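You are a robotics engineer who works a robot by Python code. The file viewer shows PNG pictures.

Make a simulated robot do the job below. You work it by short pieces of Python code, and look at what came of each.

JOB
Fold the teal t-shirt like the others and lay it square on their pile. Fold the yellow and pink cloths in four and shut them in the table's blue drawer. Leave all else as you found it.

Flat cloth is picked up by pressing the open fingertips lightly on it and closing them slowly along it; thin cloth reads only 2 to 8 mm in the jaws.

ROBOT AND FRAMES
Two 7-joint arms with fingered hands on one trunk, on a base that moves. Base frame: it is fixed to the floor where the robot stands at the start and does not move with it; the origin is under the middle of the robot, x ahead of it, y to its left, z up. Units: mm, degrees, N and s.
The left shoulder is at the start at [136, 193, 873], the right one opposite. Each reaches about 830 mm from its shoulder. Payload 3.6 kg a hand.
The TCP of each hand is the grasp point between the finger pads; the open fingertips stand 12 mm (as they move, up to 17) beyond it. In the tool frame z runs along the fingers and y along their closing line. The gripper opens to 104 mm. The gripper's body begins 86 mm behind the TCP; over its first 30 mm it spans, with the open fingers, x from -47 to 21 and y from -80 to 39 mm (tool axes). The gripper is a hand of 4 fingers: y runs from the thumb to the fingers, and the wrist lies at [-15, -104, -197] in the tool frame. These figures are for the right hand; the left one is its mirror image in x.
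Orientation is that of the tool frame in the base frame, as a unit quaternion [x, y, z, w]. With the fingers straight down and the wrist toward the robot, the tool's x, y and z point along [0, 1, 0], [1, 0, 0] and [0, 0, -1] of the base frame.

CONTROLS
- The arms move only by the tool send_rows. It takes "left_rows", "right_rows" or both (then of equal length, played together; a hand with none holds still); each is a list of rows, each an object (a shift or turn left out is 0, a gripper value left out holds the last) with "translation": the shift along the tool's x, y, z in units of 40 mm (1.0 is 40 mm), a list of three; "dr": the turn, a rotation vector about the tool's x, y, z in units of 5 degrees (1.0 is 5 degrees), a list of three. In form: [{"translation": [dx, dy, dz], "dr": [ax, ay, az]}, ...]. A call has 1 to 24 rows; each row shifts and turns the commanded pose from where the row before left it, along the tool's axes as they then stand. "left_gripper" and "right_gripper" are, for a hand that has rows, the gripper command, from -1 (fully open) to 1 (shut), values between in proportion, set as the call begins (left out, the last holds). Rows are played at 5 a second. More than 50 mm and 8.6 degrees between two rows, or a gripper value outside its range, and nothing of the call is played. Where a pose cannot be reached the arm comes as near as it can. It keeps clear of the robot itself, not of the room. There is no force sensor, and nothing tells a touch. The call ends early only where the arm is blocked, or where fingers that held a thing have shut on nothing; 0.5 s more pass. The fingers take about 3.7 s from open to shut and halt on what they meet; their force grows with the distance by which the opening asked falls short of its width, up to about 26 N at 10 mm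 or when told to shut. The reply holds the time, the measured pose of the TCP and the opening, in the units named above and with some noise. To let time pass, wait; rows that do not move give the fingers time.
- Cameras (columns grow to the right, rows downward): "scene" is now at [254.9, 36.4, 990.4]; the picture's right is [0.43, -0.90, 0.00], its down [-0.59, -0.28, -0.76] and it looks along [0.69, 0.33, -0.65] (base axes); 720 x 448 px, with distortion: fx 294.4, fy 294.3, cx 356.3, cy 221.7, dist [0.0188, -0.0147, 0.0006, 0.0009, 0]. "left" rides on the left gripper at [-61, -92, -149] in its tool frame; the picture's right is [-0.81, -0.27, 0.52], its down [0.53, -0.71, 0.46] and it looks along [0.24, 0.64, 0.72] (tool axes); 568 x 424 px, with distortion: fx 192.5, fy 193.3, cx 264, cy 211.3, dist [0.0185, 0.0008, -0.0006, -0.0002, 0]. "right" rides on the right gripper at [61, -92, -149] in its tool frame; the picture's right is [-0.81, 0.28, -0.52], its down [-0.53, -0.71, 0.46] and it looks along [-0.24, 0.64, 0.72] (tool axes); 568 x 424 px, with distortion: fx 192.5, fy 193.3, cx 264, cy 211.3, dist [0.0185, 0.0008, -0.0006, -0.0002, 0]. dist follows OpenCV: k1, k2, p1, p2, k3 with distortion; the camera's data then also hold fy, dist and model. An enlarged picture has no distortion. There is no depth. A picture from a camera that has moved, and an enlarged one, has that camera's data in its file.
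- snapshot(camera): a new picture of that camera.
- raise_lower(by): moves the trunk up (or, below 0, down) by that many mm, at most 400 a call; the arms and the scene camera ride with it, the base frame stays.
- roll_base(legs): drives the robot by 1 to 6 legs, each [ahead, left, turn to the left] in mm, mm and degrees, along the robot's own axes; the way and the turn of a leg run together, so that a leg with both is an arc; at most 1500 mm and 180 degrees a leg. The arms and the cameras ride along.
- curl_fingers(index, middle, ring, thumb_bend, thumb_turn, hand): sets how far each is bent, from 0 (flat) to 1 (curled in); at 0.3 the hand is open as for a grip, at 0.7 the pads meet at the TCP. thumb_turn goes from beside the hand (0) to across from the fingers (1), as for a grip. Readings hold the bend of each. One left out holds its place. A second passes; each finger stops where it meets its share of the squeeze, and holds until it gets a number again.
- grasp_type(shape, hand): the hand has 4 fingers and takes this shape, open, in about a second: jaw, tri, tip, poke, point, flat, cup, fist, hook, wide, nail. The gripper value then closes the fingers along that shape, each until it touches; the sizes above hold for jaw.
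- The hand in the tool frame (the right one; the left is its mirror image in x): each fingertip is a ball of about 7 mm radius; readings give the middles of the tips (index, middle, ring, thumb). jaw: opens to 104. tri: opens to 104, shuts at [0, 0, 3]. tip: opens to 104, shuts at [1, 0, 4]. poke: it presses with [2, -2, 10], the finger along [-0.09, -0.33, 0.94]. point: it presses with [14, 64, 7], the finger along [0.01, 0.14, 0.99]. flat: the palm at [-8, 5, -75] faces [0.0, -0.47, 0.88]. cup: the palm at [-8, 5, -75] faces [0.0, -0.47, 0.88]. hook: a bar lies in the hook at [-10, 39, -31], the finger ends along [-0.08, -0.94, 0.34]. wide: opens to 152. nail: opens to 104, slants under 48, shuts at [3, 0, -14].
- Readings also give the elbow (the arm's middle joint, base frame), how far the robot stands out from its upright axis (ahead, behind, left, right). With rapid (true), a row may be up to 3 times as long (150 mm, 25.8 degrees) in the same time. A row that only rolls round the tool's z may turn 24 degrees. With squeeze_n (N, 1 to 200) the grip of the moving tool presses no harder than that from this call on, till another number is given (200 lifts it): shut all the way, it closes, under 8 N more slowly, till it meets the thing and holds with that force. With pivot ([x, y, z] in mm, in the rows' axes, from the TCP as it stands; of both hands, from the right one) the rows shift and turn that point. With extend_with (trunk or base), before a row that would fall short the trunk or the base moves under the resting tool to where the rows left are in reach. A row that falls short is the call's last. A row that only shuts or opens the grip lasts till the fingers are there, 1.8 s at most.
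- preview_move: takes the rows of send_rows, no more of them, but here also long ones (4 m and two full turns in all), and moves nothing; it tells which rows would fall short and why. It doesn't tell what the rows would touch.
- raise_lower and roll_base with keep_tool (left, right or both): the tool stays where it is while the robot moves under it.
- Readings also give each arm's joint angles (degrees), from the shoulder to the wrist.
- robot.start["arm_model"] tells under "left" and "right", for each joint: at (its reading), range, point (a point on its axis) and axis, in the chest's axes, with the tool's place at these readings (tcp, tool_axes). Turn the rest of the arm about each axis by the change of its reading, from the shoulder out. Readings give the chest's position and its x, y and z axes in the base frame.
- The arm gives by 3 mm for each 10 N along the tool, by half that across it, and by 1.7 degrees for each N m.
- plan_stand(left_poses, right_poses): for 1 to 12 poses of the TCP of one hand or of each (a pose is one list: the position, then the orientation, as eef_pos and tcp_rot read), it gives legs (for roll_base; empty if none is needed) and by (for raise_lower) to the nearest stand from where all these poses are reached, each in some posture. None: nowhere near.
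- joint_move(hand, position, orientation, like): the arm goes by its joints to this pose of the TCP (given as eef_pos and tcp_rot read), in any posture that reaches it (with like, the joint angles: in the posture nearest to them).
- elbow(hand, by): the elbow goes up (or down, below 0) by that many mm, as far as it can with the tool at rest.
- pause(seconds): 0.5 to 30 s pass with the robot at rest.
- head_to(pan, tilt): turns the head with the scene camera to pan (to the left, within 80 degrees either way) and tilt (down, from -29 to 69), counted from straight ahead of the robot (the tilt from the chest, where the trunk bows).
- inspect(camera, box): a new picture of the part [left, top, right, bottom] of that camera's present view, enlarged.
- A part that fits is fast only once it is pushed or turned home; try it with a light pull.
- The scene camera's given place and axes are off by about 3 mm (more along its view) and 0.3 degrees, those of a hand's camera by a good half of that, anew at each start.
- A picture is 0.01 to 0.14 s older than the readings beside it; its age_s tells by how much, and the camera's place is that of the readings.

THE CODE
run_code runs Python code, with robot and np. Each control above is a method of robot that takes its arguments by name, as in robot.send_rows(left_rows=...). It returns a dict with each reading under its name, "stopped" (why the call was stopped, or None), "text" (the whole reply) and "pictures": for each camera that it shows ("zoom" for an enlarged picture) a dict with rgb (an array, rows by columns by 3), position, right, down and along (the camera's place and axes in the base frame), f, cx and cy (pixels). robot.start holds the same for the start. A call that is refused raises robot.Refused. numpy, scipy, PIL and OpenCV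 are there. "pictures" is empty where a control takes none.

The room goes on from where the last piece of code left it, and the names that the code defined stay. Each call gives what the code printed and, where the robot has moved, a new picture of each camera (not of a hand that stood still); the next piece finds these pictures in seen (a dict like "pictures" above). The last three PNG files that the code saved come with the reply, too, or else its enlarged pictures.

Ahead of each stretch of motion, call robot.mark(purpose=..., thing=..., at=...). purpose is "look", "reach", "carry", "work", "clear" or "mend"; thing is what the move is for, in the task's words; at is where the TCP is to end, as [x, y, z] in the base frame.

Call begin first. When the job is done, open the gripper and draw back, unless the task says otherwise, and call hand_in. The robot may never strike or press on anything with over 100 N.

Request:
begin()

```text
The code runs in /workdir/runs/start0.
time: 0.0
left_eef_pos: [468.8, 344.8, 787.2]
left_tcp_rot: [0.707, 0.707, -0.001, -0.001]
left_opening: 103.9
left_shape: jaw
left_bend: [0.3, 0.3, 0.3, 0.3, 0.97]
left_fingertips: [[-6.2, 57.3, 2.8], [11.2, 58.7, 3.4], [27.9, 60.3, -0.2], [0.4, -59.0, 2.2]]
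left_joint angles: [57.4, 75.0, 21.9, 130.6, 77.7, -96.7, 34.1]
left_elbow: [178.0, 497.0, 810.0]
right_eef_pos: [569.3, -118.3, 783.4]
right_tcp_rot: [0.707, 0.707, 0.0, 0.0]
right_opening: 103.7
right_shape: jaw
right_bend: [0.3, 0.3, 0.3, 0.3, 0.97]
right_fingertips: [[6.1, 58.2, 3.0], [-10.4, 58.3, 4.2], [-28.4, 59.6, 0.1], [0.4, -59.2, 1.4]]
right_joint angles: [133.5, 44.2, -67.2, 120.1, 64.4, -98.3, 68.5]
right_elbow: [379.0, -391.0, 880.0]
trunk travel left (down, up): [-111.0, 425.0]
robot x, y, heading: [3.6, 0.6, -0.1]
stands out: [640.0, 300.0, 570.0, 460.0]
chest position: [122.0, 0.0, 886.9]
chest axes: [[0.7129, 0.0, -0.7013], [0.0, 1.0, 0.0], [0.7013, 0.0, 0.7129]]
head pan, tilt: [25.5, 40.6]
at 0 s; pictures: scene, right, left
```

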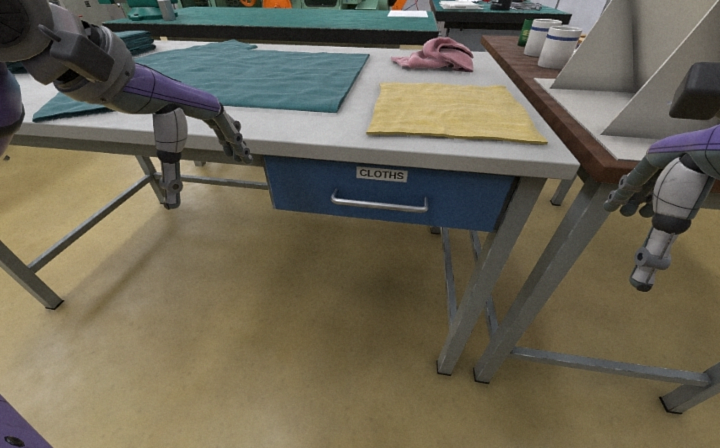

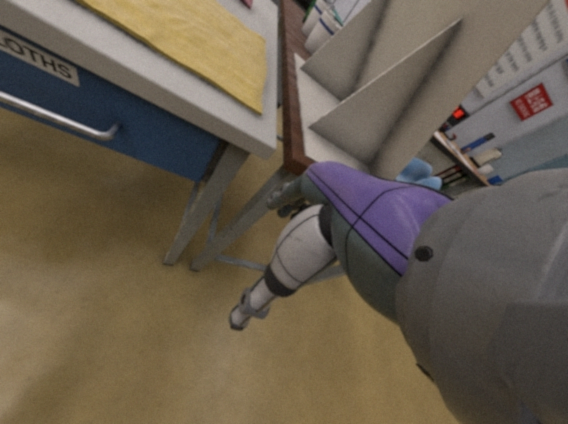

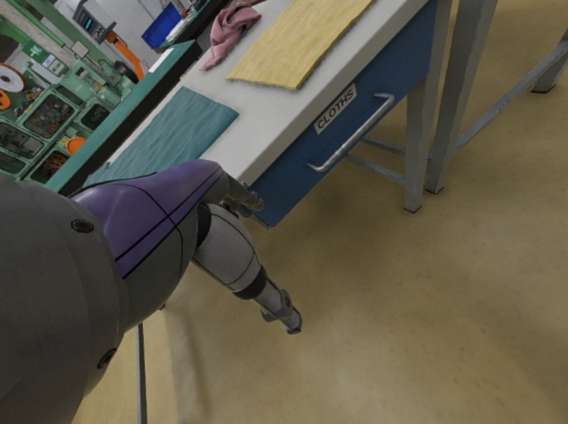

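```python
s=robot.start
print(s.keys())
for k,v in s.items():
    if k not in('pictures','text'): print(k,v)
for k,p in s['pictures'].items():
    print(k,{a:(b if a!='rgb' else b.shape) for a,b in p.items()})
print([m for m in dir(robot) if not m.startswith('_')])
```

```text
dict_keys(['stopped', 'text', 'time', 'left_eef_pos', 'left_tcp_rot', 'left_opening', 'left_shape', 'left_bend', 'left_fingertips', 'left_joint angles', 'left_elbow', 'right_eef_pos', 'right_tcp_rot', 'right_opening', 'right_shape', 'right_bend', 'right_fingertips', 'right_joint angles', 'right_elbow', 'trunk travel left (down, up)', 'robot x, y, heading', 'stands out', 'chest position', 'chest axes', 'head pan, tilt', 'pictures', 'arm_model'])
stopped None
time 0.0
left_eef_pos [468.8, 344.8, 787.2]
left_tcp_rot [0.707, 0.707, -0.001, -0.001]
left_opening 103.9
left_shape jaw
left_bend [0.3, 0.3, 0.3, 0.3, 0.97]
left_fingertips [[-6.2, 57.3, 2.8], [11.2, 58.7, 3.4], [27.9, 60.3, -0.2], [0.4, -59.0, 2.2]]
left_joint angles [57.4, 75.0, 21.9, 130.6, 77.7, -96.7, 34.1]
left_elbow [178.0, 497.0, 810.0]
right_eef_pos [569.3, -118.3, 783.4]
right_tcp_rot [0.707, 0.707, 0.0, 0.0]
right_opening 103.7
right_shape jaw
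right_bend [0.3, 0.3, 0.3, 0.3, 0.97]
right_fingertips [[6.1, 58.2, 3.0], [-10.4, 58.3, 4.2], [-28.4, 59.6, 0.1], [0.4, -59.2, 1.4]]
right_joint angles [133.5, 44.2, -67.2, 120.1, 64.4, -98.3, 68.5]
right_elbow [379.0, -391.0, 880.0]
trunk travel left (down, up) [-111.0, 425.0]
robot x, y, heading [3.6, 0.6, -0.1]
stands out [640.0, 300.0, 570.0, 460.0]
chest position [122.0, 0.0, 886.9]
chest axes [[0.7129, 0.0, -0.7013], [0.0, 1.0, 0.0], [0.7013, 0.0, 0.7129]]
head pan, tilt [25.5, 40.6]
arm_model {'left': {'at': [57.39, 74.99, 21.91, 130.63, 77.73, -96.68, 34.06], 'range': [[-66.0, 170.0], [-23.0, 147.0], [-147.0, 147.0], [2.0, 144.0], [-164.0, 164.0], [-115.0, 115.0], [-172.0, 172.0]], 'point': [[20.0, 124.6, 0.0], [20.0, 192.6, 0.0], [40.4, 283.0, -13.1], [93.8, 496.8, -15.1], [103.0, 468.8, 77.0], [104.3, 360.0, 239.8], [158.7, 360.0, 231.6]], 'axis': [[0.0, -1.0, 0.0], [0.5389, 0.0, 0.8424], [-0.2182, -0.9659, 0.1396], [0.956, -0.2403, -0.1685], [-0.0069, 0.5556, -0.8314], [-0.0835, -0.8289, -0.5532], [-0.9889, 0.0005, 0.1485]], 'slides': [False, False, False, False, False, False, False], 'tcp': [317.0, 344.9, 172.2], 'tool_axes': [[0.0004, 1.0, -0.0008], [0.7138, 0.0003, 0.7004], [0.7004, -0.0008, -0.7138]]}, 'right': {'at': [133.52, 44.15, -67.17, 120.05, 64.41, -98.27, 68.53], 'range': [[-66.0, 170.0], [-23.0, 147.0], [-147.0, 147.0], [2.0, 144.0], [-164.0, 164.0], [-115.0, 115.0], [-172.0, 172.0]], 'point': [[20.0, -124.6, 0.0], [20.0, -192.6, 0.0], [68.7, -257.8, 46.2], [188.1, -390.7, 175.2], [196.0, -313.7, 233.2], [178.6, -133.3, 307.3], [233.0, -133.3, 299.2]], 'axis': [[0.0, -1.0, 0.0], [0.6886, 0.0, -0.7252], [0.5203, -0.6966, 0.494], [-0.8306, -0.2784, 0.4823], [-0.0888, 0.9212, 0.3787], [0.1371, -0.3653, 0.9207], [0.9891, -0.0001, -0.1473]], 'slides':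 [False, False, False, False, False, False, False], 'tcp': [391.3, -118.3, 239.9], 'tool_axes': [[0.0, 1.0, -0.0008], [0.7129, 0.0006, 0.7012], [0.7012, -0.0006, -0.7129]]}}
scene {'position': array([254.9,  36.4, 990.4]), 'right': array([ 0.4299, -0.9029,  0.    ]), 'down': array([-0.5875, -0.2798, -0.7593]), 'along': array([ 0.6856,  0.3264, -0.6507]), 'f': 294.4, 'cx': 356.3, 'cy': 221.7, 'fy': 294.3, 'dist': array([ 0.0188, -0.0147,  0.0006,  0.0009,  0.    ]), 'model': 'radial', 'age_s': 0.029, 'rgb': (448, 720, 3)}
right {'position': array([477.6, -57.6, 933. ]), 'right': array([ 0.2753, -0.8105,  0.5171]), 'down': array([-0.7127, -0.533 , -0.4561]), 'along': array([ 0.6452, -0.2429, -0.7243]), 'f': 192.5, 'cx': 264.0, 'cy': 211.3, 'fy': 193.3, 'dist': array([ 0.0185,  0.0008, -0.0006, -0.0002,  0.    ]), 'model': 'radial', 'age_s': 0.03, 'rgb': (424, 568, 3)}
left {'position': array([377.5, 283.4, 936.7]), 'right': array([-0.275 , -0.8102, -0.5176]), 'down': array([-0.7137,  0.5328, -0.4547]), 'along': array([ 0.6442,  0.2444, -0.7248]), 'f': 192.5, 'cx': 264.0, 'cy': 211.3, 'fy': 193.3, 'dist': array([ 0.0185,  0.0008, -0.0006, -0.0002,  0.    ]), 'model': 'radial', 'age_s': 0.024, 'rgb': (424, 568, 3)}
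['Refused', 'start']
at 0 s; pictures: none, as the robot has not moved
```

```python
import numpy as np, cv2, pickle
from PIL import Image, ImageDraw
from scipy.spatial.transform import Rotation as Rot, Slerp
np.set_printoptions(precision=1,suppress=True,linewidth=160)
def Kd(p):
    K=np.array([[p['f'],0,p['cx']],[0,p.get('fy',p['f']),p['cy']],[0,0,1.]])
    d=np.array(p['dist'],float) if p.get('dist') is not None else np.zeros(5)
    return K,d
def ray(p,uv):
    K,d=Kd(p)
    n=cv2.undistortPoints(np.array(uv,float).reshape(-1,1,2),K,d).reshape(-1,2)
    r=n[:,:1]*p['right']+n[:,1:]*p['down']+p['along']
    r/=np.linalg.norm(r,axis=1,keepdims=True)
    return r if np.ndim(uv)>1 else r[0]
def onz(p,uv,z):
    r=ray(p,uv)
    t=(z-p['position'][2])/r[...,2]
    return p['position']+r*np.asarray(t)[...,None]
def proj(p,X):
    X=np.array(X,float); K,d=Kd(p)
    Rm=np.array([p['right'],p['down'],p['along']])
    c=(X.reshape(-1,3)-p['position'])@Rm.T
    uv,_=cv2.projectPoints(c,np.zeros(3),np.zeros(3),K,d)
    uv=uv.reshape(-1,2)
    return uv if X.ndim>1 else uv[0]
def tri(obs):
    A=np.zeros((3,3));b=np.zeros(3)
    for p,uv in obs:
        r=ray(p,uv);M=np.eye(3)-np.outer(r,r);A+=M;b+=M@p['position']
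    X=np.linalg.solve(A,b)
    return X,[np.round(proj(p,X)-np.array(uv),1) for p,uv in obs]
def save(p,name,scale=1,box=None):
    im=Image.fromarray(p['rgb'] if isinstance(p,dict) else p)
    if box: im=im.crop(box)
    if scale!=1: im=im.resize((int(im.width*scale),int(im.height*scale)),Image.LANCZOS)
    im.save(name)
P0=robot.start['pictures']
z=robot.inspect(camera='scene',box=[0,0,360,224]); print(z.keys()); print({a:(b if a!='rgb' else b.shape) for a,b in z['pictures']['zoom'].items()})
Z1=z['pictures']['zoom']
Z2=robot.inspect(camera='scene',box=[240,20,600,244])['pictures']['zoom']
```

```text
dict_keys(['stopped', 'text', '1.93 times; it has an f, cx and cy of its own', 'pictures'])
{'position': array([254.9,  36.4, 990.4]), 'right': array([ 0.4, -0.9,  0. ]), 'down': array([-0.6, -0.3, -0.8]), 'along': array([ 0.7,  0.3, -0.7]), 'f': 569.3, 'cx': 712.8, 'cy': 444.6, 'age_s': 0.029, 'rgb': (450, 720, 3)}
at 0 s; pictures: 002_zoom.png, 003_zoom.png
```

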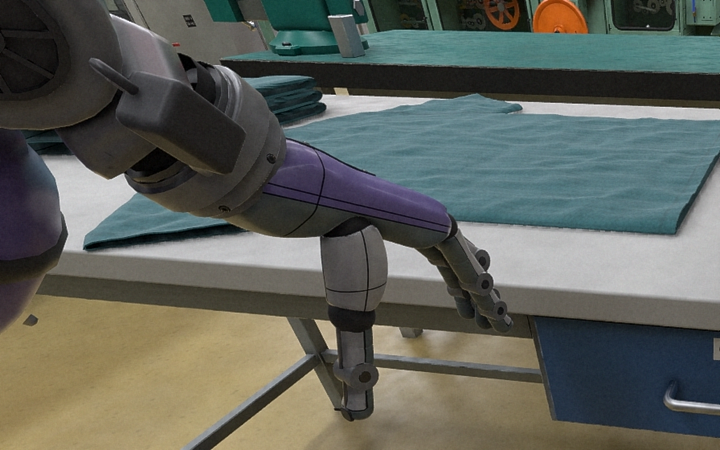

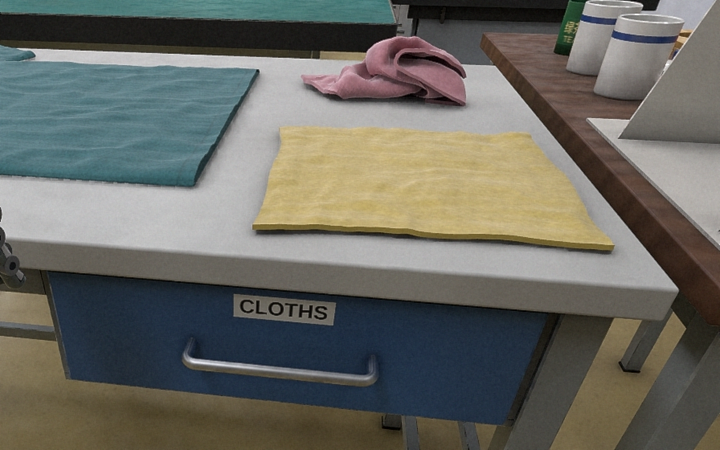

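```python
S,Rr,L=P0['scene'],P0['right'],P0['left']
print(tri([(S,(367,133)),(L,(297,89))]))
print(tri([(S,(381,84)),(L,(227,79))]))
print(tri([(S,(547,143)),(Rr,(262,112))]))
print(tri([(S,(580,166)),(Rr,(276,147))]))
print(tri([(S,(338,112)),(L,(239,113))]))
print(tri([(S,(369,54)),(L,(182,87))]))
print(tri([(S,(444,374)),(L,(412,211)),(Rr,(169,264))]))
print(onz(S,[(444,374),(482,382),(54,308),(671,412)],0))
```

```text
(array([677. , 218.3, 786.5]), [array([-0.1,  0.6]), array([-0.3, -0.6])])
(array([946.8, 301.6, 783.7]), [array([-0. ,  0.3]), array([-0.2, -0.2])])
(array([779.5, -47.1, 781.9]), [array([-0.1, -1.3]), array([-0.3,  1.4])])
(array([745.1, -93.9, 770.1]), [array([-0.7, -1.3]), array([0.1, 1.5])])
(array([752.1, 312.1, 782.2]), [array([ 0. , -0.2]), array([0.1, 0.2])])
(array([1233.2,  457.6,  783.1]), [array([0. , 0.1]), array([-0.1, -0. ])])
(array([763. , -47.6, -51.4]), [array([-0.4,  0.7]), array([ 0.3, -0.3]), array([ 0.1, -0.5])])
[[ 740.7  -44.1    0. ]
 [ 768.3 -157.1    0. ]
 [ 337.  1366.4    0. ]
 [ 918.3 -676.5    0. ]]
at 0 s; pictures: none, as the robot has not moved
```

```python
def show(r,keys=None):
    for k,v in r.items():
        if k in('text','pictures','arm_model'): continue
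        if keys is None or any(x in k for x in keys): print(k,v)
robot.mark(purpose='look',thing='table with t-shirt, pile and cloths',at=[469,345,1087])
r=robot.raise_lower(by=300); show(r)
r=robot.head_to(pan=30,tilt=45); show(r,['head'])
P1=r['pictures']
```

```text
stopped None
time 4.2
left_eef_pos [468.6, 345.3, 1086.1]
left_tcp_rot [0.707, 0.707, -0.002, -0.001]
left_opening 103.9
left_shape jaw
left_bend [0.3, 0.3, 0.3, 0.3, 0.97]
left_fingertips [[-6.2, 57.3, 2.8], [11.2, 58.7, 3.4], [27.9, 60.3, -0.2], [0.4, -59.0, 2.2]]
left_joint angles [71.6, 72.5, -14.5, 118.7, 71.7, -92.5, 31.7]
left_elbow [159.0, 488.0, 1125.0]
right_eef_pos [569.7, -118.2, 1082.4]
right_tcp_rot [0.707, 0.707, -0.001, -0.001]
right_opening 103.7
right_shape jaw
right_bend [0.3, 0.3, 0.3, 0.3, 0.97]
right_fingertips [[6.1, 58.2, 3.0], [-10.4, 58.3, 4.2], [-28.4, 59.6, 0.1], [0.4, -59.2, 1.4]]
right_joint angles [100.2, 31.0, -47.0, 104.3, 47.8, -105.3, 49.6]
right_elbow [340.0, -335.0, 1114.0]
trunk travel left (down, up) [-411.0, 125.0]
robot x, y, heading [3.6, 0.6, -0.1]
stands out [650.0, 260.0, 560.0, 410.0]
chest position [50.7, 0.0, 1186.8]
chest axes [[0.8881, -0.0001, -0.4597], [0.0, 1.0, 0.0], [0.4597, 0.0, 0.8881]]
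head pan, tilt [25.5, 40.6]
robot x, y, heading [3.6, 0.6, -0.1]
head pan, tilt [30.0, 45.0]
at 5 s; pictures: scene, right, left
```

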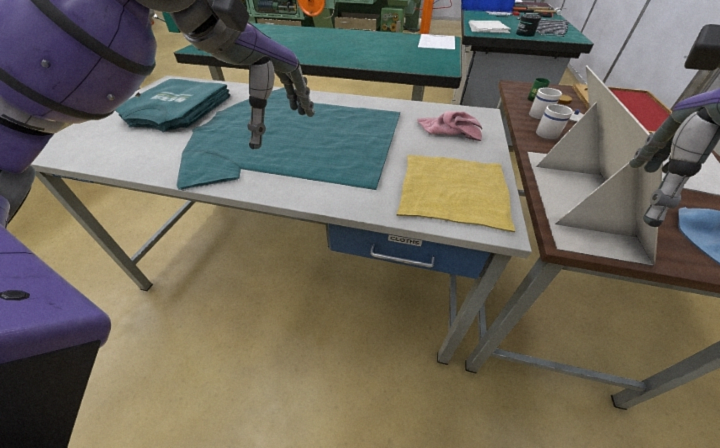

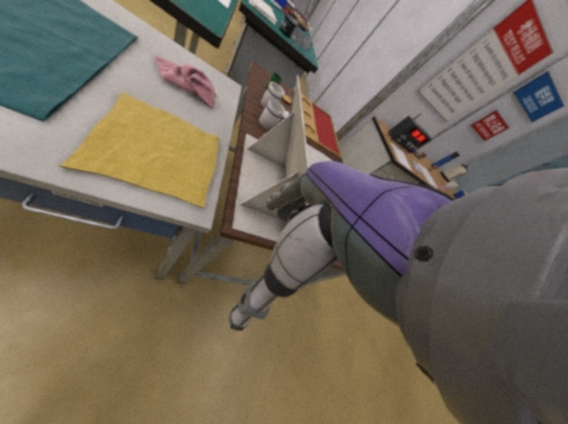

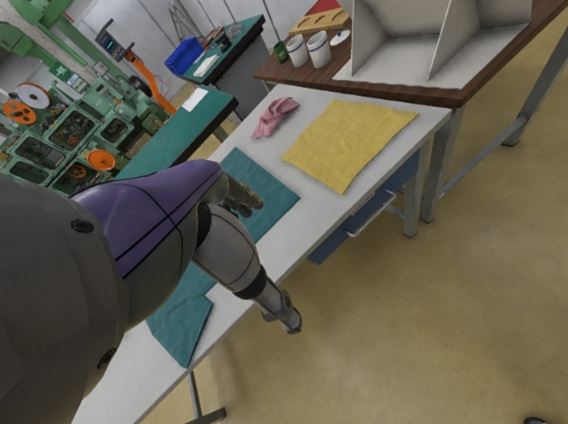

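```python
P1=dict(seen)
Z3=robot.inspect(camera='scene',box=[105,60,245,150])['pictures']['zoom']
Z4=robot.inspect(camera='scene',box=[160,70,420,230])['pictures']['zoom']
Z5=robot.inspect(camera='scene',box=[330,90,560,290])['pictures']['zoom']
S=P1['scene']
print(S['position'])
print(onz(S,[(531,251),(499,108),(30,166),(165,77)],780))
print(onz(S,[(398,214),(515,230),(503,165),(408,156)],783))
print(onz(S,[(377,188),(400,112),(178,189),(240,177),(241,169)],783))
```

```text
[ 162.3   40.6 1298.8]
[[ 726.8  -88.1  780. ]
 [1457.2  125.4  780. ]
 [ 319.5 1292.8  780. ]
 [1007.8 1600.6  780. ]]
[[ 685.3  219.8  783. ]
 [ 774.   -45.5  783. ]
 [1043.4   32.6  783. ]
 [ 946.4  302.9  783. ]]
[[ 752.6  314.1  783. ]
 [1221.9  453.4  783. ]
 [ 472.7  790.6  783. ]
 [ 598.8  683.2  783. ]
 [ 629.4  710.2  783. ]]
at 5 s; pictures: 007_zoom.png, 008_zoom.png, 009_zoom.png
```

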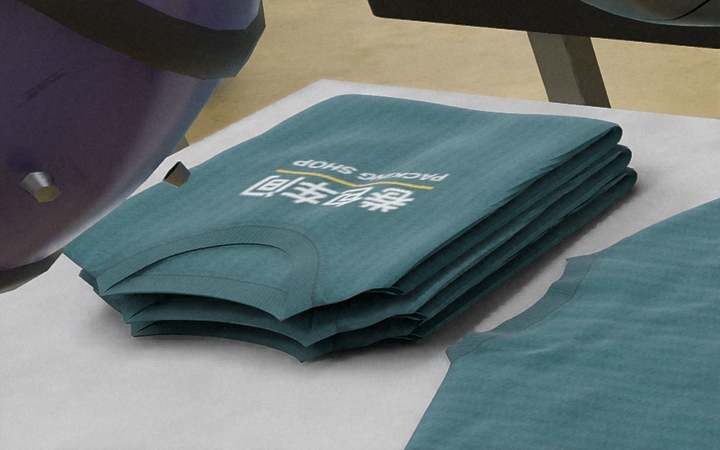

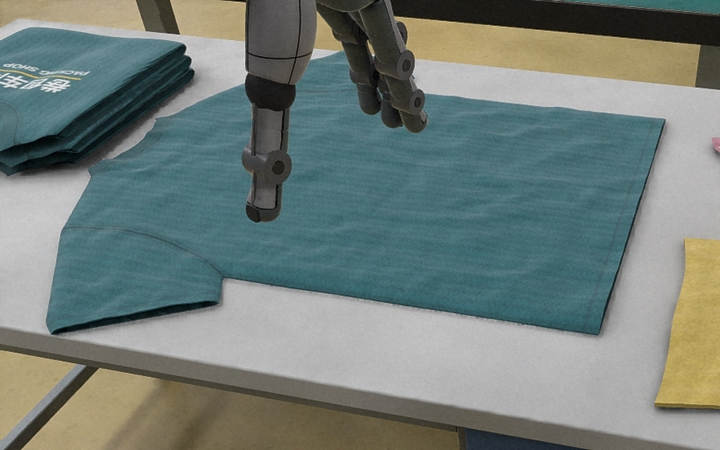

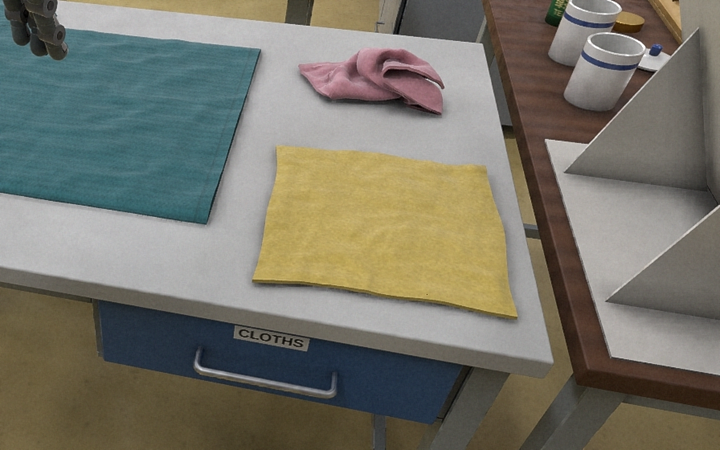

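```python
TH=np.radians(16.35); TO=np.array([726.8,-88.1,0.]); ZT=780.
RT=Rot.from_euler('z',TH).as_matrix()
def T2B(X): return np.array(X,float)@RT.T+TO
def B2T(X): return (np.array(X,float)-TO)@RT
def topdown(p,name=None,u=(-50,800),v=(-50,1500),z=783,s=0.8,grid=100,pts=None):
    # picture: up = +u , left = +v
    W=int((v[1]-v[0])*s);H=int((u[1]-u[0])*s)
    vv=v[1]-(np.arange(W)+.5)/s; uu=u[1]-(np.arange(H)+.5)/s
    U,V=np.meshgrid(uu,vv,indexing='ij')
    X=T2B(np.stack([U,V,np.full_like(U,z)],-1).reshape(-1,3))
    Rm=np.array([p['right'],p['down'],p['along']])
    c=(X-p['position'])@Rm.T
    K,d=Kd(p)
    x=c[:,0]/c[:,2];y=c[:,1]/c[:,2];r2=x*x+y*y
    k=1+d[0]*r2+d[1]*r2*r2
    xd=x*k+2*d[2]*x*y+d[3]*(r2+2*x*x); yd=y*k+d[2]*(r2+2*y*y)+2*d[3]*x*y
    mx=K[0,0]*xd+K[0,2];my=K[1,1]*yd+K[1,2]
    bad=(c[:,2]<=1)|(r2>4); mx[bad]=-10
    img=cv2.remap(p['rgb'],mx.reshape(H,W).astype('f4'),my.reshape(H,W).astype('f4'),cv2.INTER_CUBIC)
    if name:
        im=Image.fromarray(img);dr=ImageDraw.Draw(im,'RGBA')
        if grid:
            for a in range(int(np.ceil(u[0]/grid))*grid,int(u[1]),grid):
                yy=(u[1]-a)*s; dr.line([0,yy,W,yy],fill=(255,0,0,70)); dr.text((2,yy-11),str(a),fill=(255,0,0,255))
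            for a in range(int(np.ceil(v[0]/grid))*grid,int(v[1]),grid):
                xx=(v[1]-a)*s; dr.line([xx,0,xx,H],fill=(255,0,0,70)); dr.text((xx+2,2),str(a),fill=(255,0,0,255))
        if pts is not None:
            for q in pts:
                xx=(v[1]-q[1])*s;yy=(u[1]-q[0])*s; dr.ellipse([xx-3,yy-3,xx+3,yy+3],outline=(0,0,255,255))
        im.save(name)
    return img
topdown(P1['scene'],'a.png');
topdown(Z4,'b.png',v=(300,1200),s=1.1);
topdown(Z3,'c.png',u=(300,800),v=(1000,1550),z=830,s=1.5,grid=50);
```

```text
at 5 s; pictures: a.png, b.png, c.png
```

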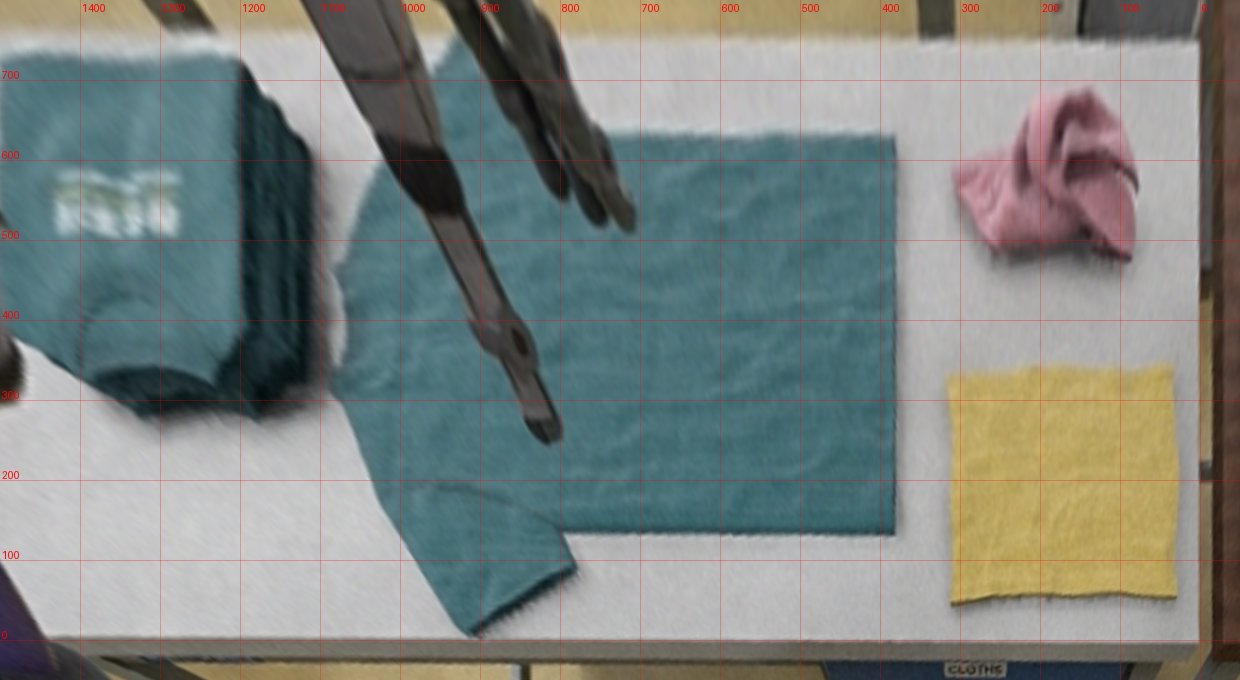

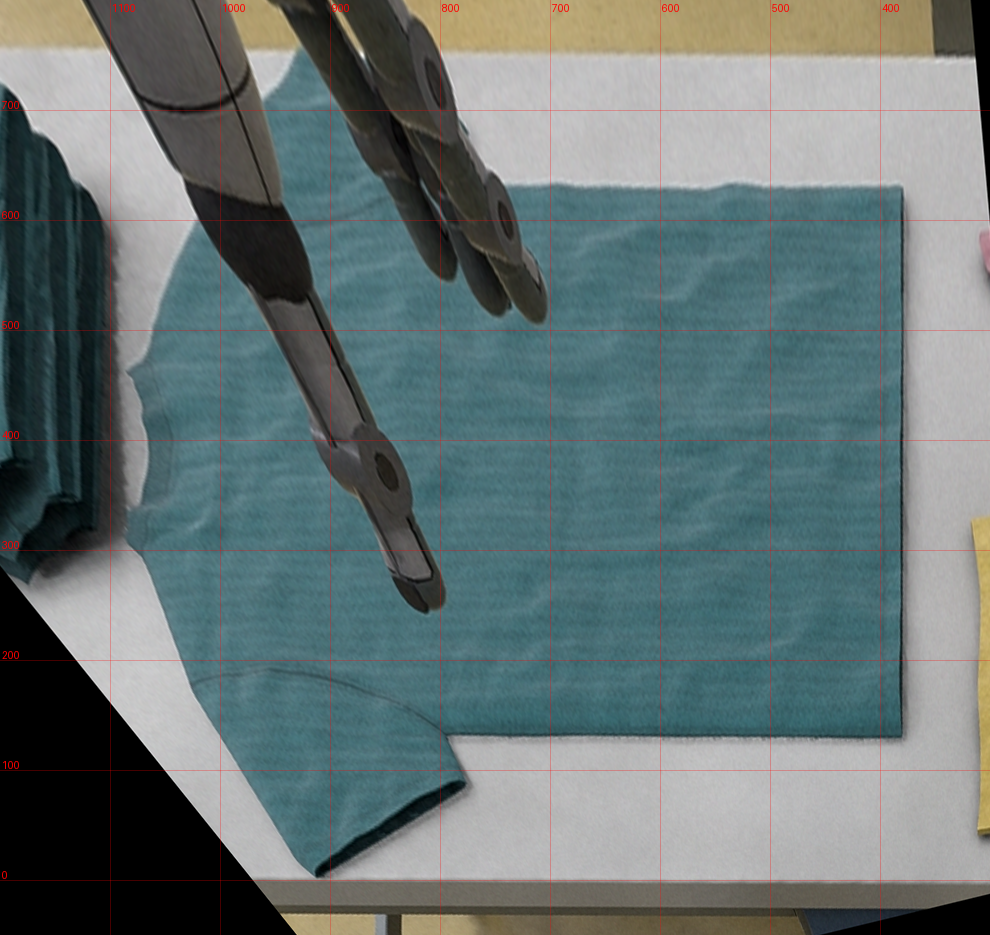

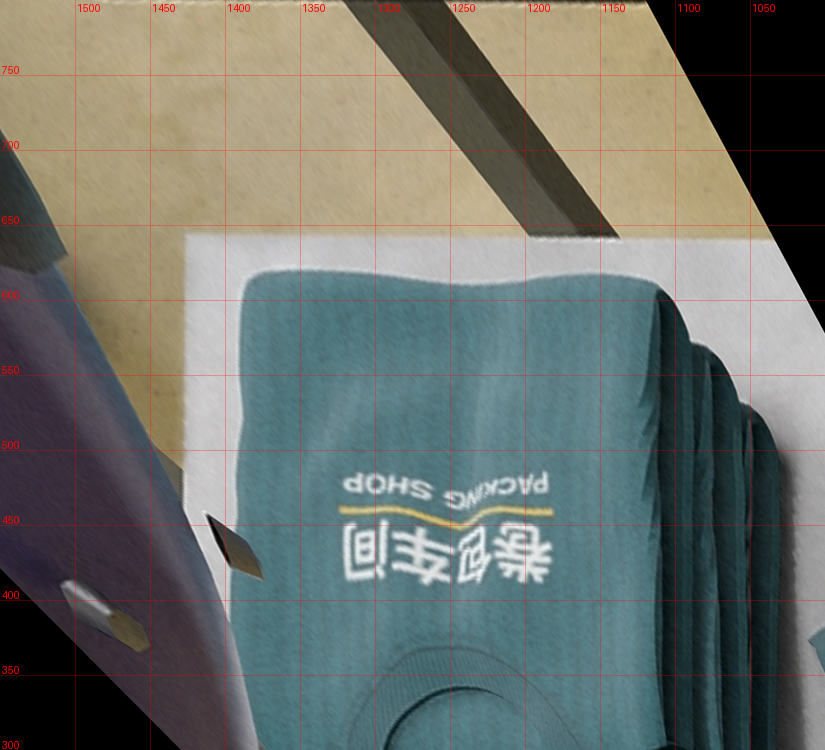

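```python
robot.mark(purpose='look',thing='floor and room under the table',at=[469,345,1087])
r=robot.head_to(pan=10,tilt=69); P2=r['pictures']; print(P2['scene']['position'],P2['scene']['along'])
for nm,poses in [('far',[[740,900,790],[625,420,790]]),('near',[[30,900,790],[140,420,790]])]:
    q=(Rot.from_matrix(RT)*Rot.from_quat([.7071,.7071,0,0])).as_quat()
    o=robot.plan_stand(left_poses=[list(T2B(poses[0]))+list(q)],right_poses=[list(T2B(poses[1]))+list(q)])
    print(nm,o)
```

```text
Traceback (most recent call last):
  File "code7", line 3, in <module>
    r=robot.head_to(pan=10,tilt=69); P2=r['pictures']; print(P2['scene']['position'],P2['scene']['along'])
                                                             ~~^^^^^^^^^
KeyError: 'scene'
at 7 s; pictures: scene
```

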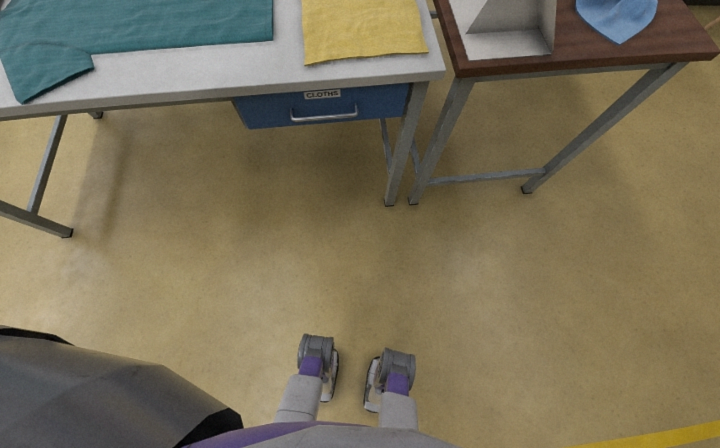

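```python
P2=dict(seen); print(P2['scene']['position'],P2['scene']['along'])
Z6=robot.inspect(camera='scene',box=[200,260,500,448])['pictures']['zoom']
print(onz(P2['scene'],[(317,336),(398,350)],100),onz(P2['scene'],[(317,336),(398,350)],400))
for nm,poses in [('far',[[740,900,790],[625,420,790]]),('near',[[30,900,790],[140,420,790]])]:
    q=(Rot.from_matrix(RT)*Rot.from_quat([.7071,.7071,0,0])).as_quat()
    o=robot.plan_stand(left_poses=[[float(x) for x in list(T2B(poses[0]))+list(q)]],right_poses=[[float(x) for x in list(T2B(poses[1]))+list(q)]])
    print(nm,o)
```

```text
[ 146.9    9.7 1270.1] [ 0.4  0.1 -0.9]
[[ 123.6  153.2  100. ]
 [ 128.8 -147.2  100. ]] [[ 129.6  116.4  400. ]
 [ 133.5 -107.   400. ]]
far {'stopped': None, 'text': 'legs: [[525.0, 600.0, 0.0], [0.0, 0.0, 15.0]]\nby: -100.0', 'legs': [[525.0, 600.0, 0.0], [0.0, 0.0, 15.0]], 'by': -100.0, 'pictures': {}}
near {'stopped': None, 'text': 'legs: [[225.0, 225.0, 0.0]]\nby: -100.0', 'legs': [[225.0, 225.0, 0.0]], 'by': -100.0, 'pictures': {}}
at 7 s; pictures: scene, 012_zoom.png
```

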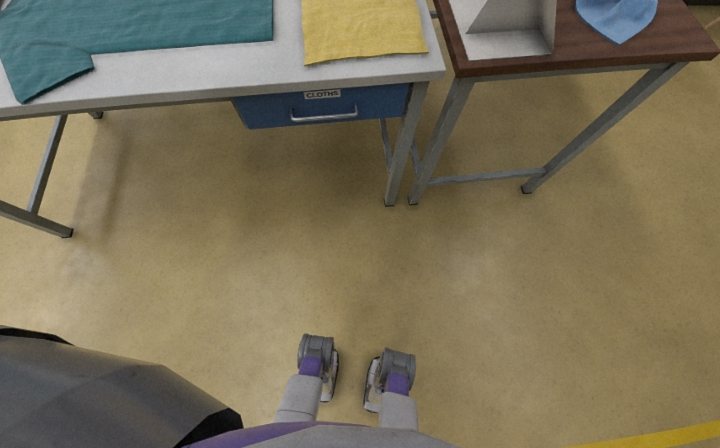

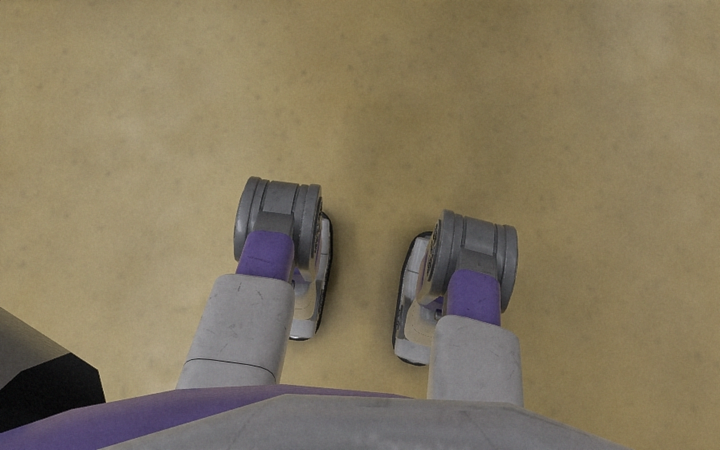

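```python
from scipy.optimize import least_squares
AM=robot.start['arm_model']
def fk(h,q,full=False):
    m=AM[h];R=np.eye(3);t=np.zeros(3);pts=[]
    for i in range(7):
        a=np.array(m['axis'][i]);a=a/np.linalg.norm(a);p=np.array(m['point'][i])
        pts.append(R@p+t)
        Ri=Rot.from_rotvec(a*np.radians(q[i]-m['at'][i])).as_matrix()
        t=R@(p-Ri@p)+t;R=R@Ri
    pos=R@np.array(m['tcp'])+t;Rt=R@np.array(m['tool_axes']).T
    return (pos,Rt,np.array(pts)) if full else (pos,Rt)
ST=robot.raise_lower.__doc__
st=dict(r)
def chest(st): return np.array(st['chest position']),np.array(st['chest axes']).T
cp,cR=chest(st) if 'chest position' in st else (None,None)
print(st.keys())
for h in('left','right'):
    p,R_,pts=fk(h,st[h+'_joint angles'],True); print(cp+cR@p,st[h+'_eef_pos'],cp+cR@pts[3],st[h+'_elbow'])
    print(R_.T@(pts[5]-p), np.linalg.norm(pts[3]-pts[1]),np.linalg.norm(pts[5]-pts[3]))
def ik(h,pos,R,cp,cR,q0=None,tries=1,w=0.02):
    m=AM[h];lo,hi=np.array(m['range']).T
    pl=cR.T@(np.array(pos)-cp);Rl=cR.T@R
    best=None
    for k in range(tries):
        qi=np.array(q0 if (q0 is not None and k==0) else lo+(hi-lo)*(.25+.5*np.random.rand(7)),float)
        qi=np.clip(qi,lo+2.1,hi-2.1)
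        def f(q):
            p,Rt=fk(h,q)
            return np.r_[p-pl,Rot.from_matrix(Rl.T@Rt).as_rotvec()*300,(q-qi)*w]
        s=least_squares(f,qi,bounds=(lo+2,hi-2),max_nfev=60)
        e=np.linalg.norm(s.fun[:6])
        if best is None or e<best[0]: best=(e,s.x)
        if e<1: break
    return best
DOWN=Rot.from_quat([.70711,.70711,0,0]).as_matrix()
def oriT(yaw=0,pitch=0,roll=0):
    # in table frame. yaw about z (left +); pitch>0: finger tips point away along tool y; roll about tool y
    return Rot.from_euler('z',yaw,degrees=True).as_matrix()@DOWN@Rot.from_euler('x',-pitch,degrees=True).as_matrix()@Rot.from_euler('y',roll,degrees=True).as_matrix()
print(oriT(0,30)[:,2],oriT(0,0,30)[:,2])
def chest_at(z,u,v,yaw=0):
    x=np.interp(z,[776,887,1087,1187,1312],[125,118.4,82,47,0]);pt=np.interp(z,[776,887,1087,1187,1312],[48,44.5,34.5,27.4,10])
    Rz=Rot.from_euler('z',yaw,degrees=True).as_matrix()
    return np.array([u,v,0])+Rz@np.array([x,0,z]),Rz@Rot.from_euler('y',pt,degrees=True).as_matrix()
for z in (987,1087,1187):
    c,cr=chest_at(z,0,0)
    out=[]
    for x in (100,200,300,400,500,600,650,700,750,800):
        e,q=ik('left',[x,230,790],oriT(),c,cr,st['left_joint angles'],tries=3); out.append((x,round(e),round(q[5])))
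    print(z,out)
```

```text
dict_keys(['stopped', 'text', 'time', 'left_eef_pos', 'left_tcp_rot', 'left_opening', 'left_shape', 'left_bend', 'left_fingertips', 'left_joint angles', 'left_elbow', 'right_eef_pos', 'right_tcp_rot', 'right_opening', 'right_shape', 'right_bend', 'right_fingertips', 'right_joint angles', 'right_elbow', 'trunk travel left (down, up)', 'robot x, y, heading', 'stands out', 'chest position', 'chest axes', 'head pan, tilt', 'pictures'])
[ 468.4  345.1 1087. ] [468.5, 345.3, 1087.1] [ 159.   488.  1125.3] [159.0, 488.0, 1125.0]
[  15.  -104.5 -197.2] 313.3879523041974 289.4792133186254
[ 569.5 -118.5 1083.3] [569.5, -118.2, 1083.3] [ 340.3 -335.1 1115. ] [340.0, -335.0, 1115.0]
[ -15.1 -104.4 -197.2] 313.3623705772779 289.4752259126259
[ 0.5  0.  -0.9] [ 0.   0.5 -0.9]
987 [(100, 102, 111), (200, 160, 51), (300, 125, -113), (400, 52, -113), (500, 0, -98), (600, 0, -94), (650, 0, -90), (700, 0, -86), (750, 0, -79), (800, 0, -70)]
1087 [(100, 85, 88), (200, 126, -80), (300, 99, -95), (400, 26, -106), (500, 0, -83), (600, 0, -80), (650, 0, -76), (700, 0, -72), (750, 0, -65), (800, 3, -50)]
1187 [(100, 36, -15), (200, 48, -61), (300, 14, -63), (400, 0, -68), (500, 0, -68), (600, 0, -63), (650, 0, -59), (700, 0, -53), (750, 9, -33), (800, 52, -34)]
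at 7 s; pictures: none, as the robot has not moved
```

```python
import json
H=('left','right')
cmd={}
LOG=[]
def meas(h,s=None):
    s=s or st
    return B2T(s[h+'_eef_pos']),RT.T@Rot.from_quat(s[h+'_tcp_rot']).as_matrix()
def sync(hs=H):
    for h in hs: cmd[h]=meas(h)
def upd(r):
    global st
    st.update({k:v for k,v in r.items() if k!='pictures'})
    if r.get('stopped'): print('STOPPED:',r['stopped'])
    return r
def baseT():
    x,y,a=st['robot x, y, heading'];p=B2T([x,y,0]);return np.array([p[0],p[1],a-np.degrees(TH)])
def leg_to(u,v,yaw,frm=None):
    b=baseT() if frm is None else np.array(frm,float)
    th=np.radians(yaw-b[2]);a=np.radians(b[2])
    d=np.array([[np.cos(a),np.sin(a)],[-np.sin(a),np.cos(a)]])@(np.array([u,v])-b[:2])
    if abs(th)>1e-4:
        V=np.array([[np.sin(th),-(1-np.cos(th))],[1-np.cos(th),np.sin(th)]])/th
        d=np.linalg.solve(V,d)
    return [float(d[0]),float(d[1]),float(np.degrees(th))]
def drive(u,v,yaw,**k):
    r=upd(robot.roll_base(legs=[leg_to(u,v,yaw)],**k)); sync(); print('base',baseT()); return r
def mark(p,t,X): robot.mark(purpose=p,thing=t,at=[float(round(x)) for x in T2B(X)])
def snap(c='scene'):
    o=robot.snapshot(camera=c)['pictures']; return list(o.values())[0]
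def zoom(box,c='scene'):
    return robot.inspect(camera=c,box=[int(b) for b in box])['pictures']['zoom']
def zoomT(pts,c='scene',p=None,m=8):
    p=p or snap(c); uv=proj(p,T2B(pts)); Hh,Ww=p['rgb'].shape[:2]
    b=[max(0,uv[:,0].min()-m),max(0,uv[:,1].min()-m),min(Ww,uv[:,0].max()+m),min(Hh,uv[:,1].max()+m)]
    return zoom(b,c)
def box(u0,u1,v0,v1,z0=780,z1=None):
    return np.array([[a,b,c] for a in(u0,u1) for b in(v0,v1) for c in (z0,z1 or z0)],float)
def stat(hs=H):
    for h in hs:
        p,R_=meas(h); e=p-cmd[h][0]; ang=np.degrees(Rot.from_matrix(cmd[h][1].T@R_).magnitude())
        tips=np.array(st[h+'_fingertips'])@R_.T+p
        print(h,'pos',p,'err',e,'ang %.1f'%ang,'open',st[h+'_opening'],'tipz',tips[:,2]-7,'q',np.round(st[h+'_joint angles']).astype(int))
    print('t',st['time'],'chest',B2T(st['chest position']))
sync()
print(leg_to(-290,660,0))
b0=baseT();pl=cmd['left'][0]
robot.mark(purpose='reach',thing='teal t-shirt',at=[616,927,1087])
r=drive(-290,660,0)
r=upd(robot.head_to(pan=0,tilt=45)); stat()
```

```text
[323.0756607017321, 423.15360470578145, 16.450000000000003]
base [-299.   661.     0.3]
left pos [ 166.6 1006.  1087. ] err [ 0.3  0.6 -0.2] ang 0.0 open 103.9 tipz [1077.1 1076.5 1080.1 1077.9] q [ 72  72 -14 119  72 -93  32]
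right pos [ 270.7  543.6 1083.4] err [ 0.3  0.5 -0.1] ang 0.0 open 103.7 tipz [1073.3 1072.1 1076.2 1075.1] q [ 100   31  -47  104   48 -105   50]
t 12.1 chest [-248.6  658.1 1186.9]
at 12 s; pictures: scene, right, left
```

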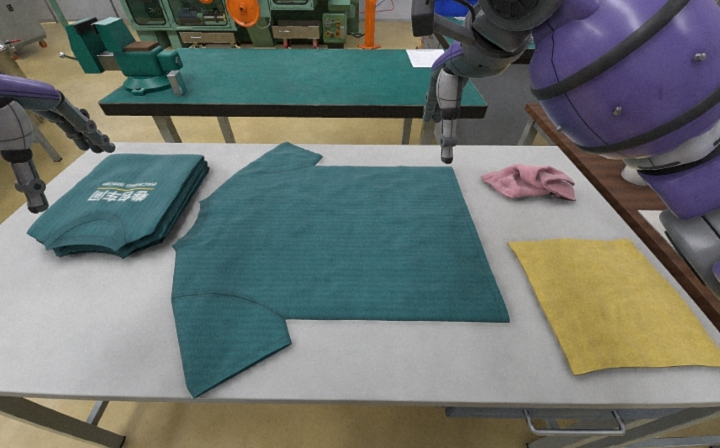

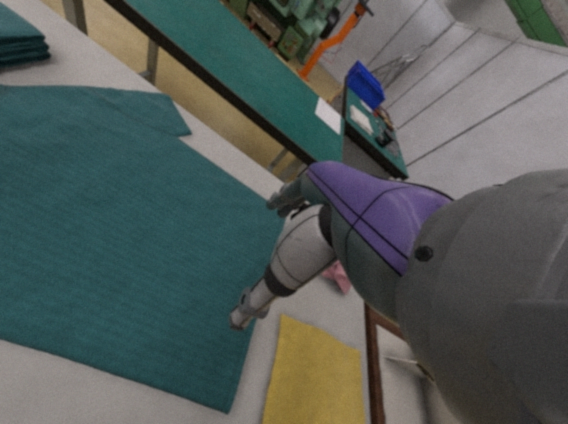

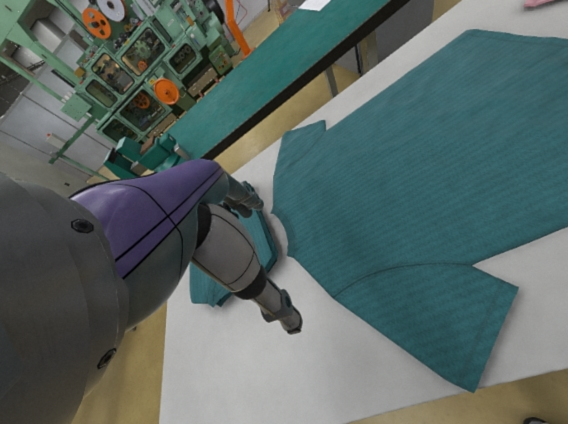

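```python
P3=dict(seen);S3=P3['scene']
Z7=zoom([15,135,225,270])
save(Z7,'b.png',1.5)
topdown(S3,'a.png');
Z8=zoom([90,140,230,270]);save(Z8,'c.png',1.5)
S1=P1['scene']
for obs in ([(S1,(377,188)),(S3,(509.5,322)),(P0['scene'],(338,112)),(P3['right'],(228,413))],
            [(S1,(400,112)),(S3,(453,167.5)),(P0['scene'],(369,54))],
            [(S1,(178,189)),(S3,(194,397)),(P3['left'],(474,392))],
            [(S1,(398,214)),(S3,(574,375)),(P0['scene'],(367,133))],
            [(S1,(240,177)),(S3,(291,344)),(P3['left'],(518,287))]):
    X,e=tri(obs);print(B2T(X),e)
```

```text
[132.8 378.3 783.5] [array([-0.2,  1. ]), array([ 0.7, -1.2]), array([-1.2, -0.1]), array([ 0.7, -0.2])]
[613.1 378.2 789.2] [array([0.2, 0.1]), array([-0.2,  0.1]), array([-0.1, -0.3])]
[ -0.3 909.  788.3] [array([ 0.1, -0.4]), array([-0.4,  1.5]), array([-1. , -1.2])]
[ 41.4 308.2 786. ] [array([-0.6,  0.5]), array([ 0.8, -1. ]), array([0. , 0.1])]
[ 84.8 772.9 788.2] [array([-1.2,  0.6]), array([ 0.8, -0.7]), array([-0.1, -1.5])]
at 12 s; pictures: b.png, a.png, c.png
```

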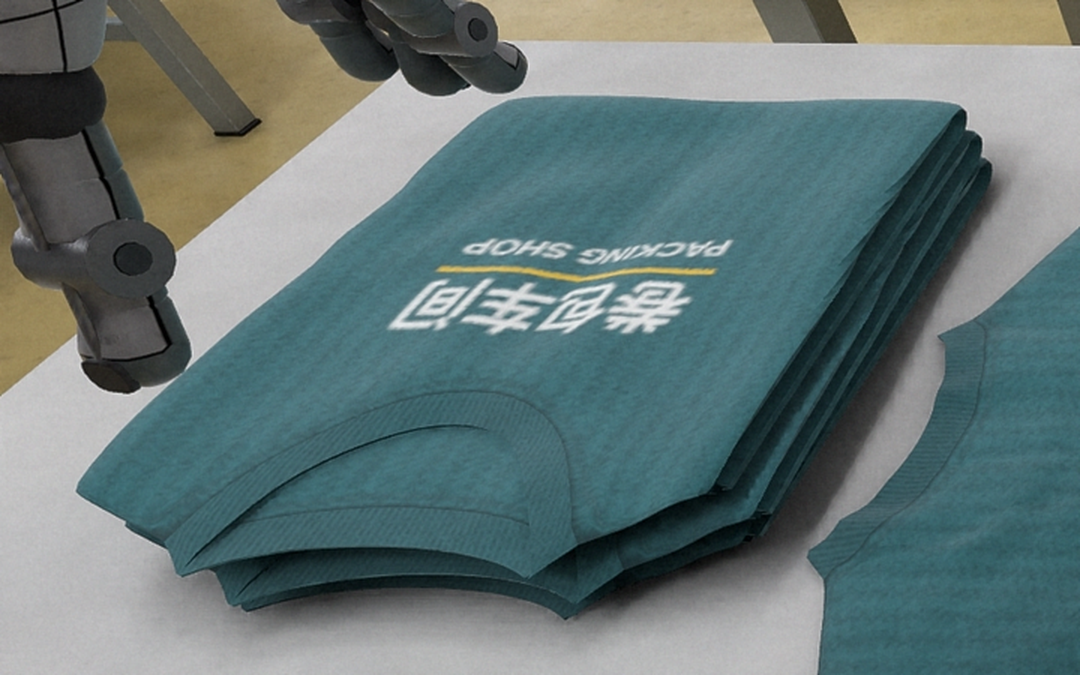

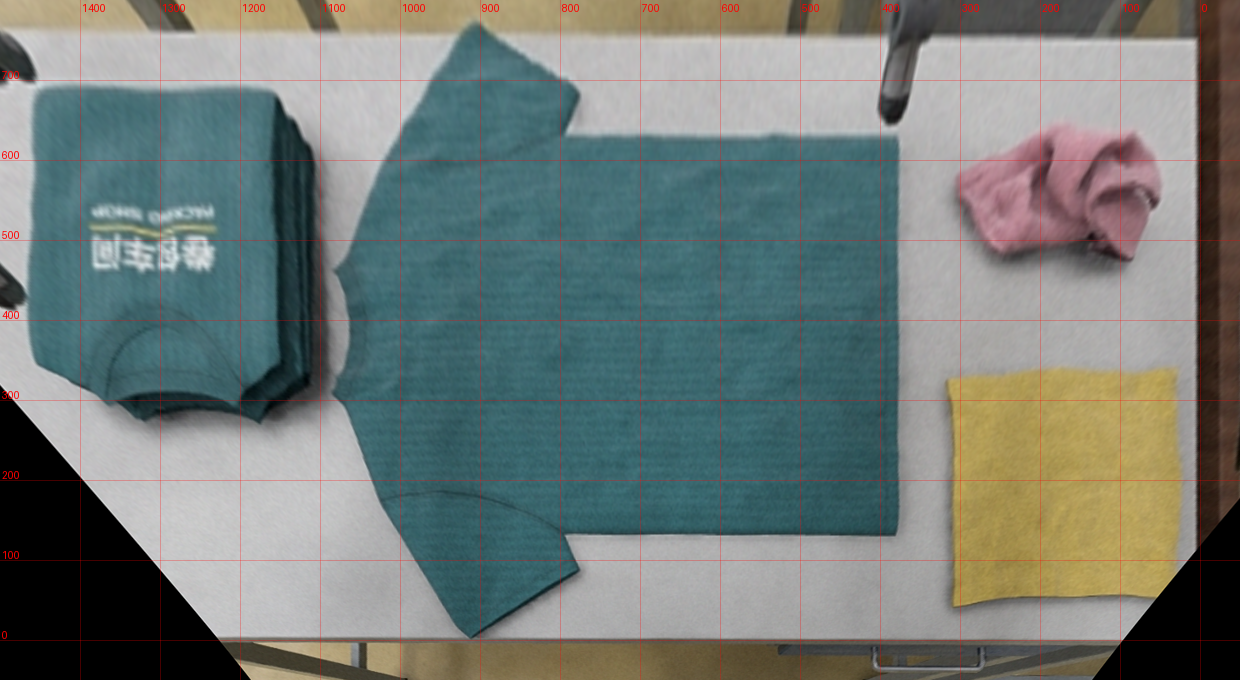

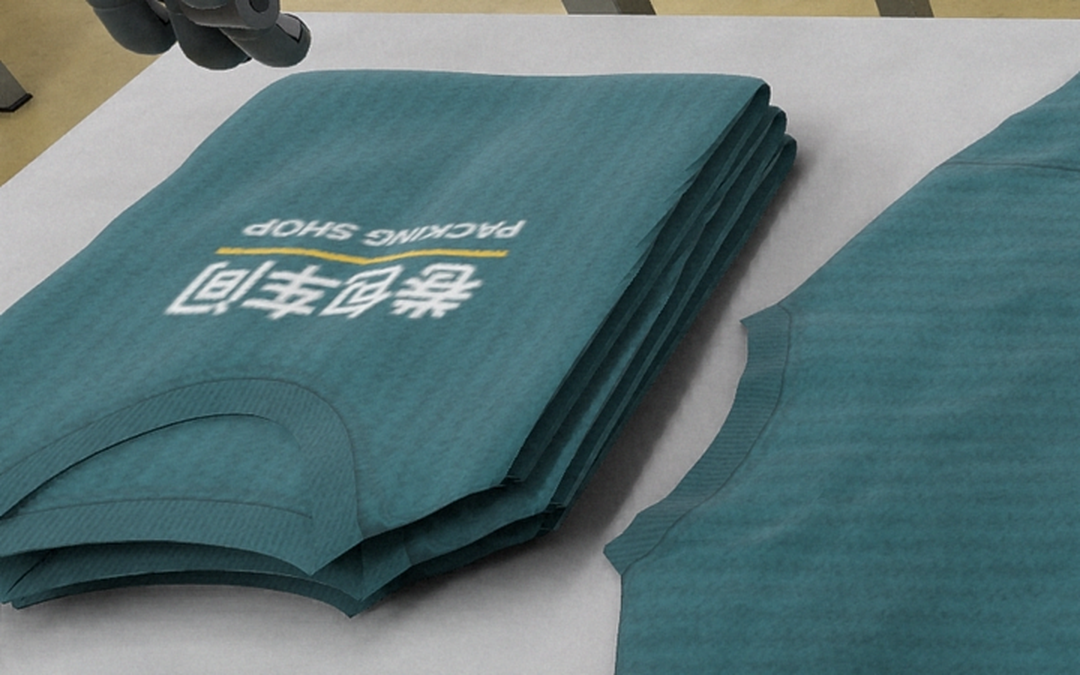

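```python
for nm,a,b in [('lineL',(275,171),(437,268)),('lineR',(434,187),(716,272)),('colR',(281,320),(528,577)),('colL',(101,295),(181,576)),('shR',(388,288),(718,486)),('shL',(63,250),(77,488)),('farR',(618,128),(962,108)),('low collar',(304,361),(568,618))]:
    X,e=tri([(Z3,a),(Z7,(np.array(b)+.5)/1.5-.5)]);print(nm,B2T(X),e)
topdown(Z7,'a.png',u=(220,700),v=(1050,1480),z=833,s=1.8,grid=50);
Z9=zoom([160,130,520,410]); topdown(Z9,'b.png',u=(-30,790),v=(330,1130),z=786,s=1.2,grid=50);
```

```text
lineL [ 452.1 1316.1  832.9] [array([ 0.5, -0.1]), array([-0.6,  0.2])]
lineR [ 445.8 1168.   836.9] [array([-0.6,  0.1]), array([ 0.6, -0.2])]
colR [ 264.5 1168.1  817.3] [array([ 0.2, -0.1]), array([-0.2,  0.1])]
colL [ 260.7 1310.4  821. ] [array([ 0. , -0.1]), array([-0.1,  0.1])]
shR [ 304.2 1103.5  829.9] [array([ 4.1, -1. ]), array([-4.3,  2.1])]
shL [ 306.3 1385.   826. ] [array([-2.8, -0.5]), array([ 3.6, -0.4])]
farR [ 607.7 1109.4  828.4] [array([ 0.9, -0.8]), array([-0.8,  0.8])]
low collar [ 269.  1172.   783.7] [array([-0.6, -0. ]), array([ 0.6, -0.2])]
at 12 s; pictures: a.png, b.png
```

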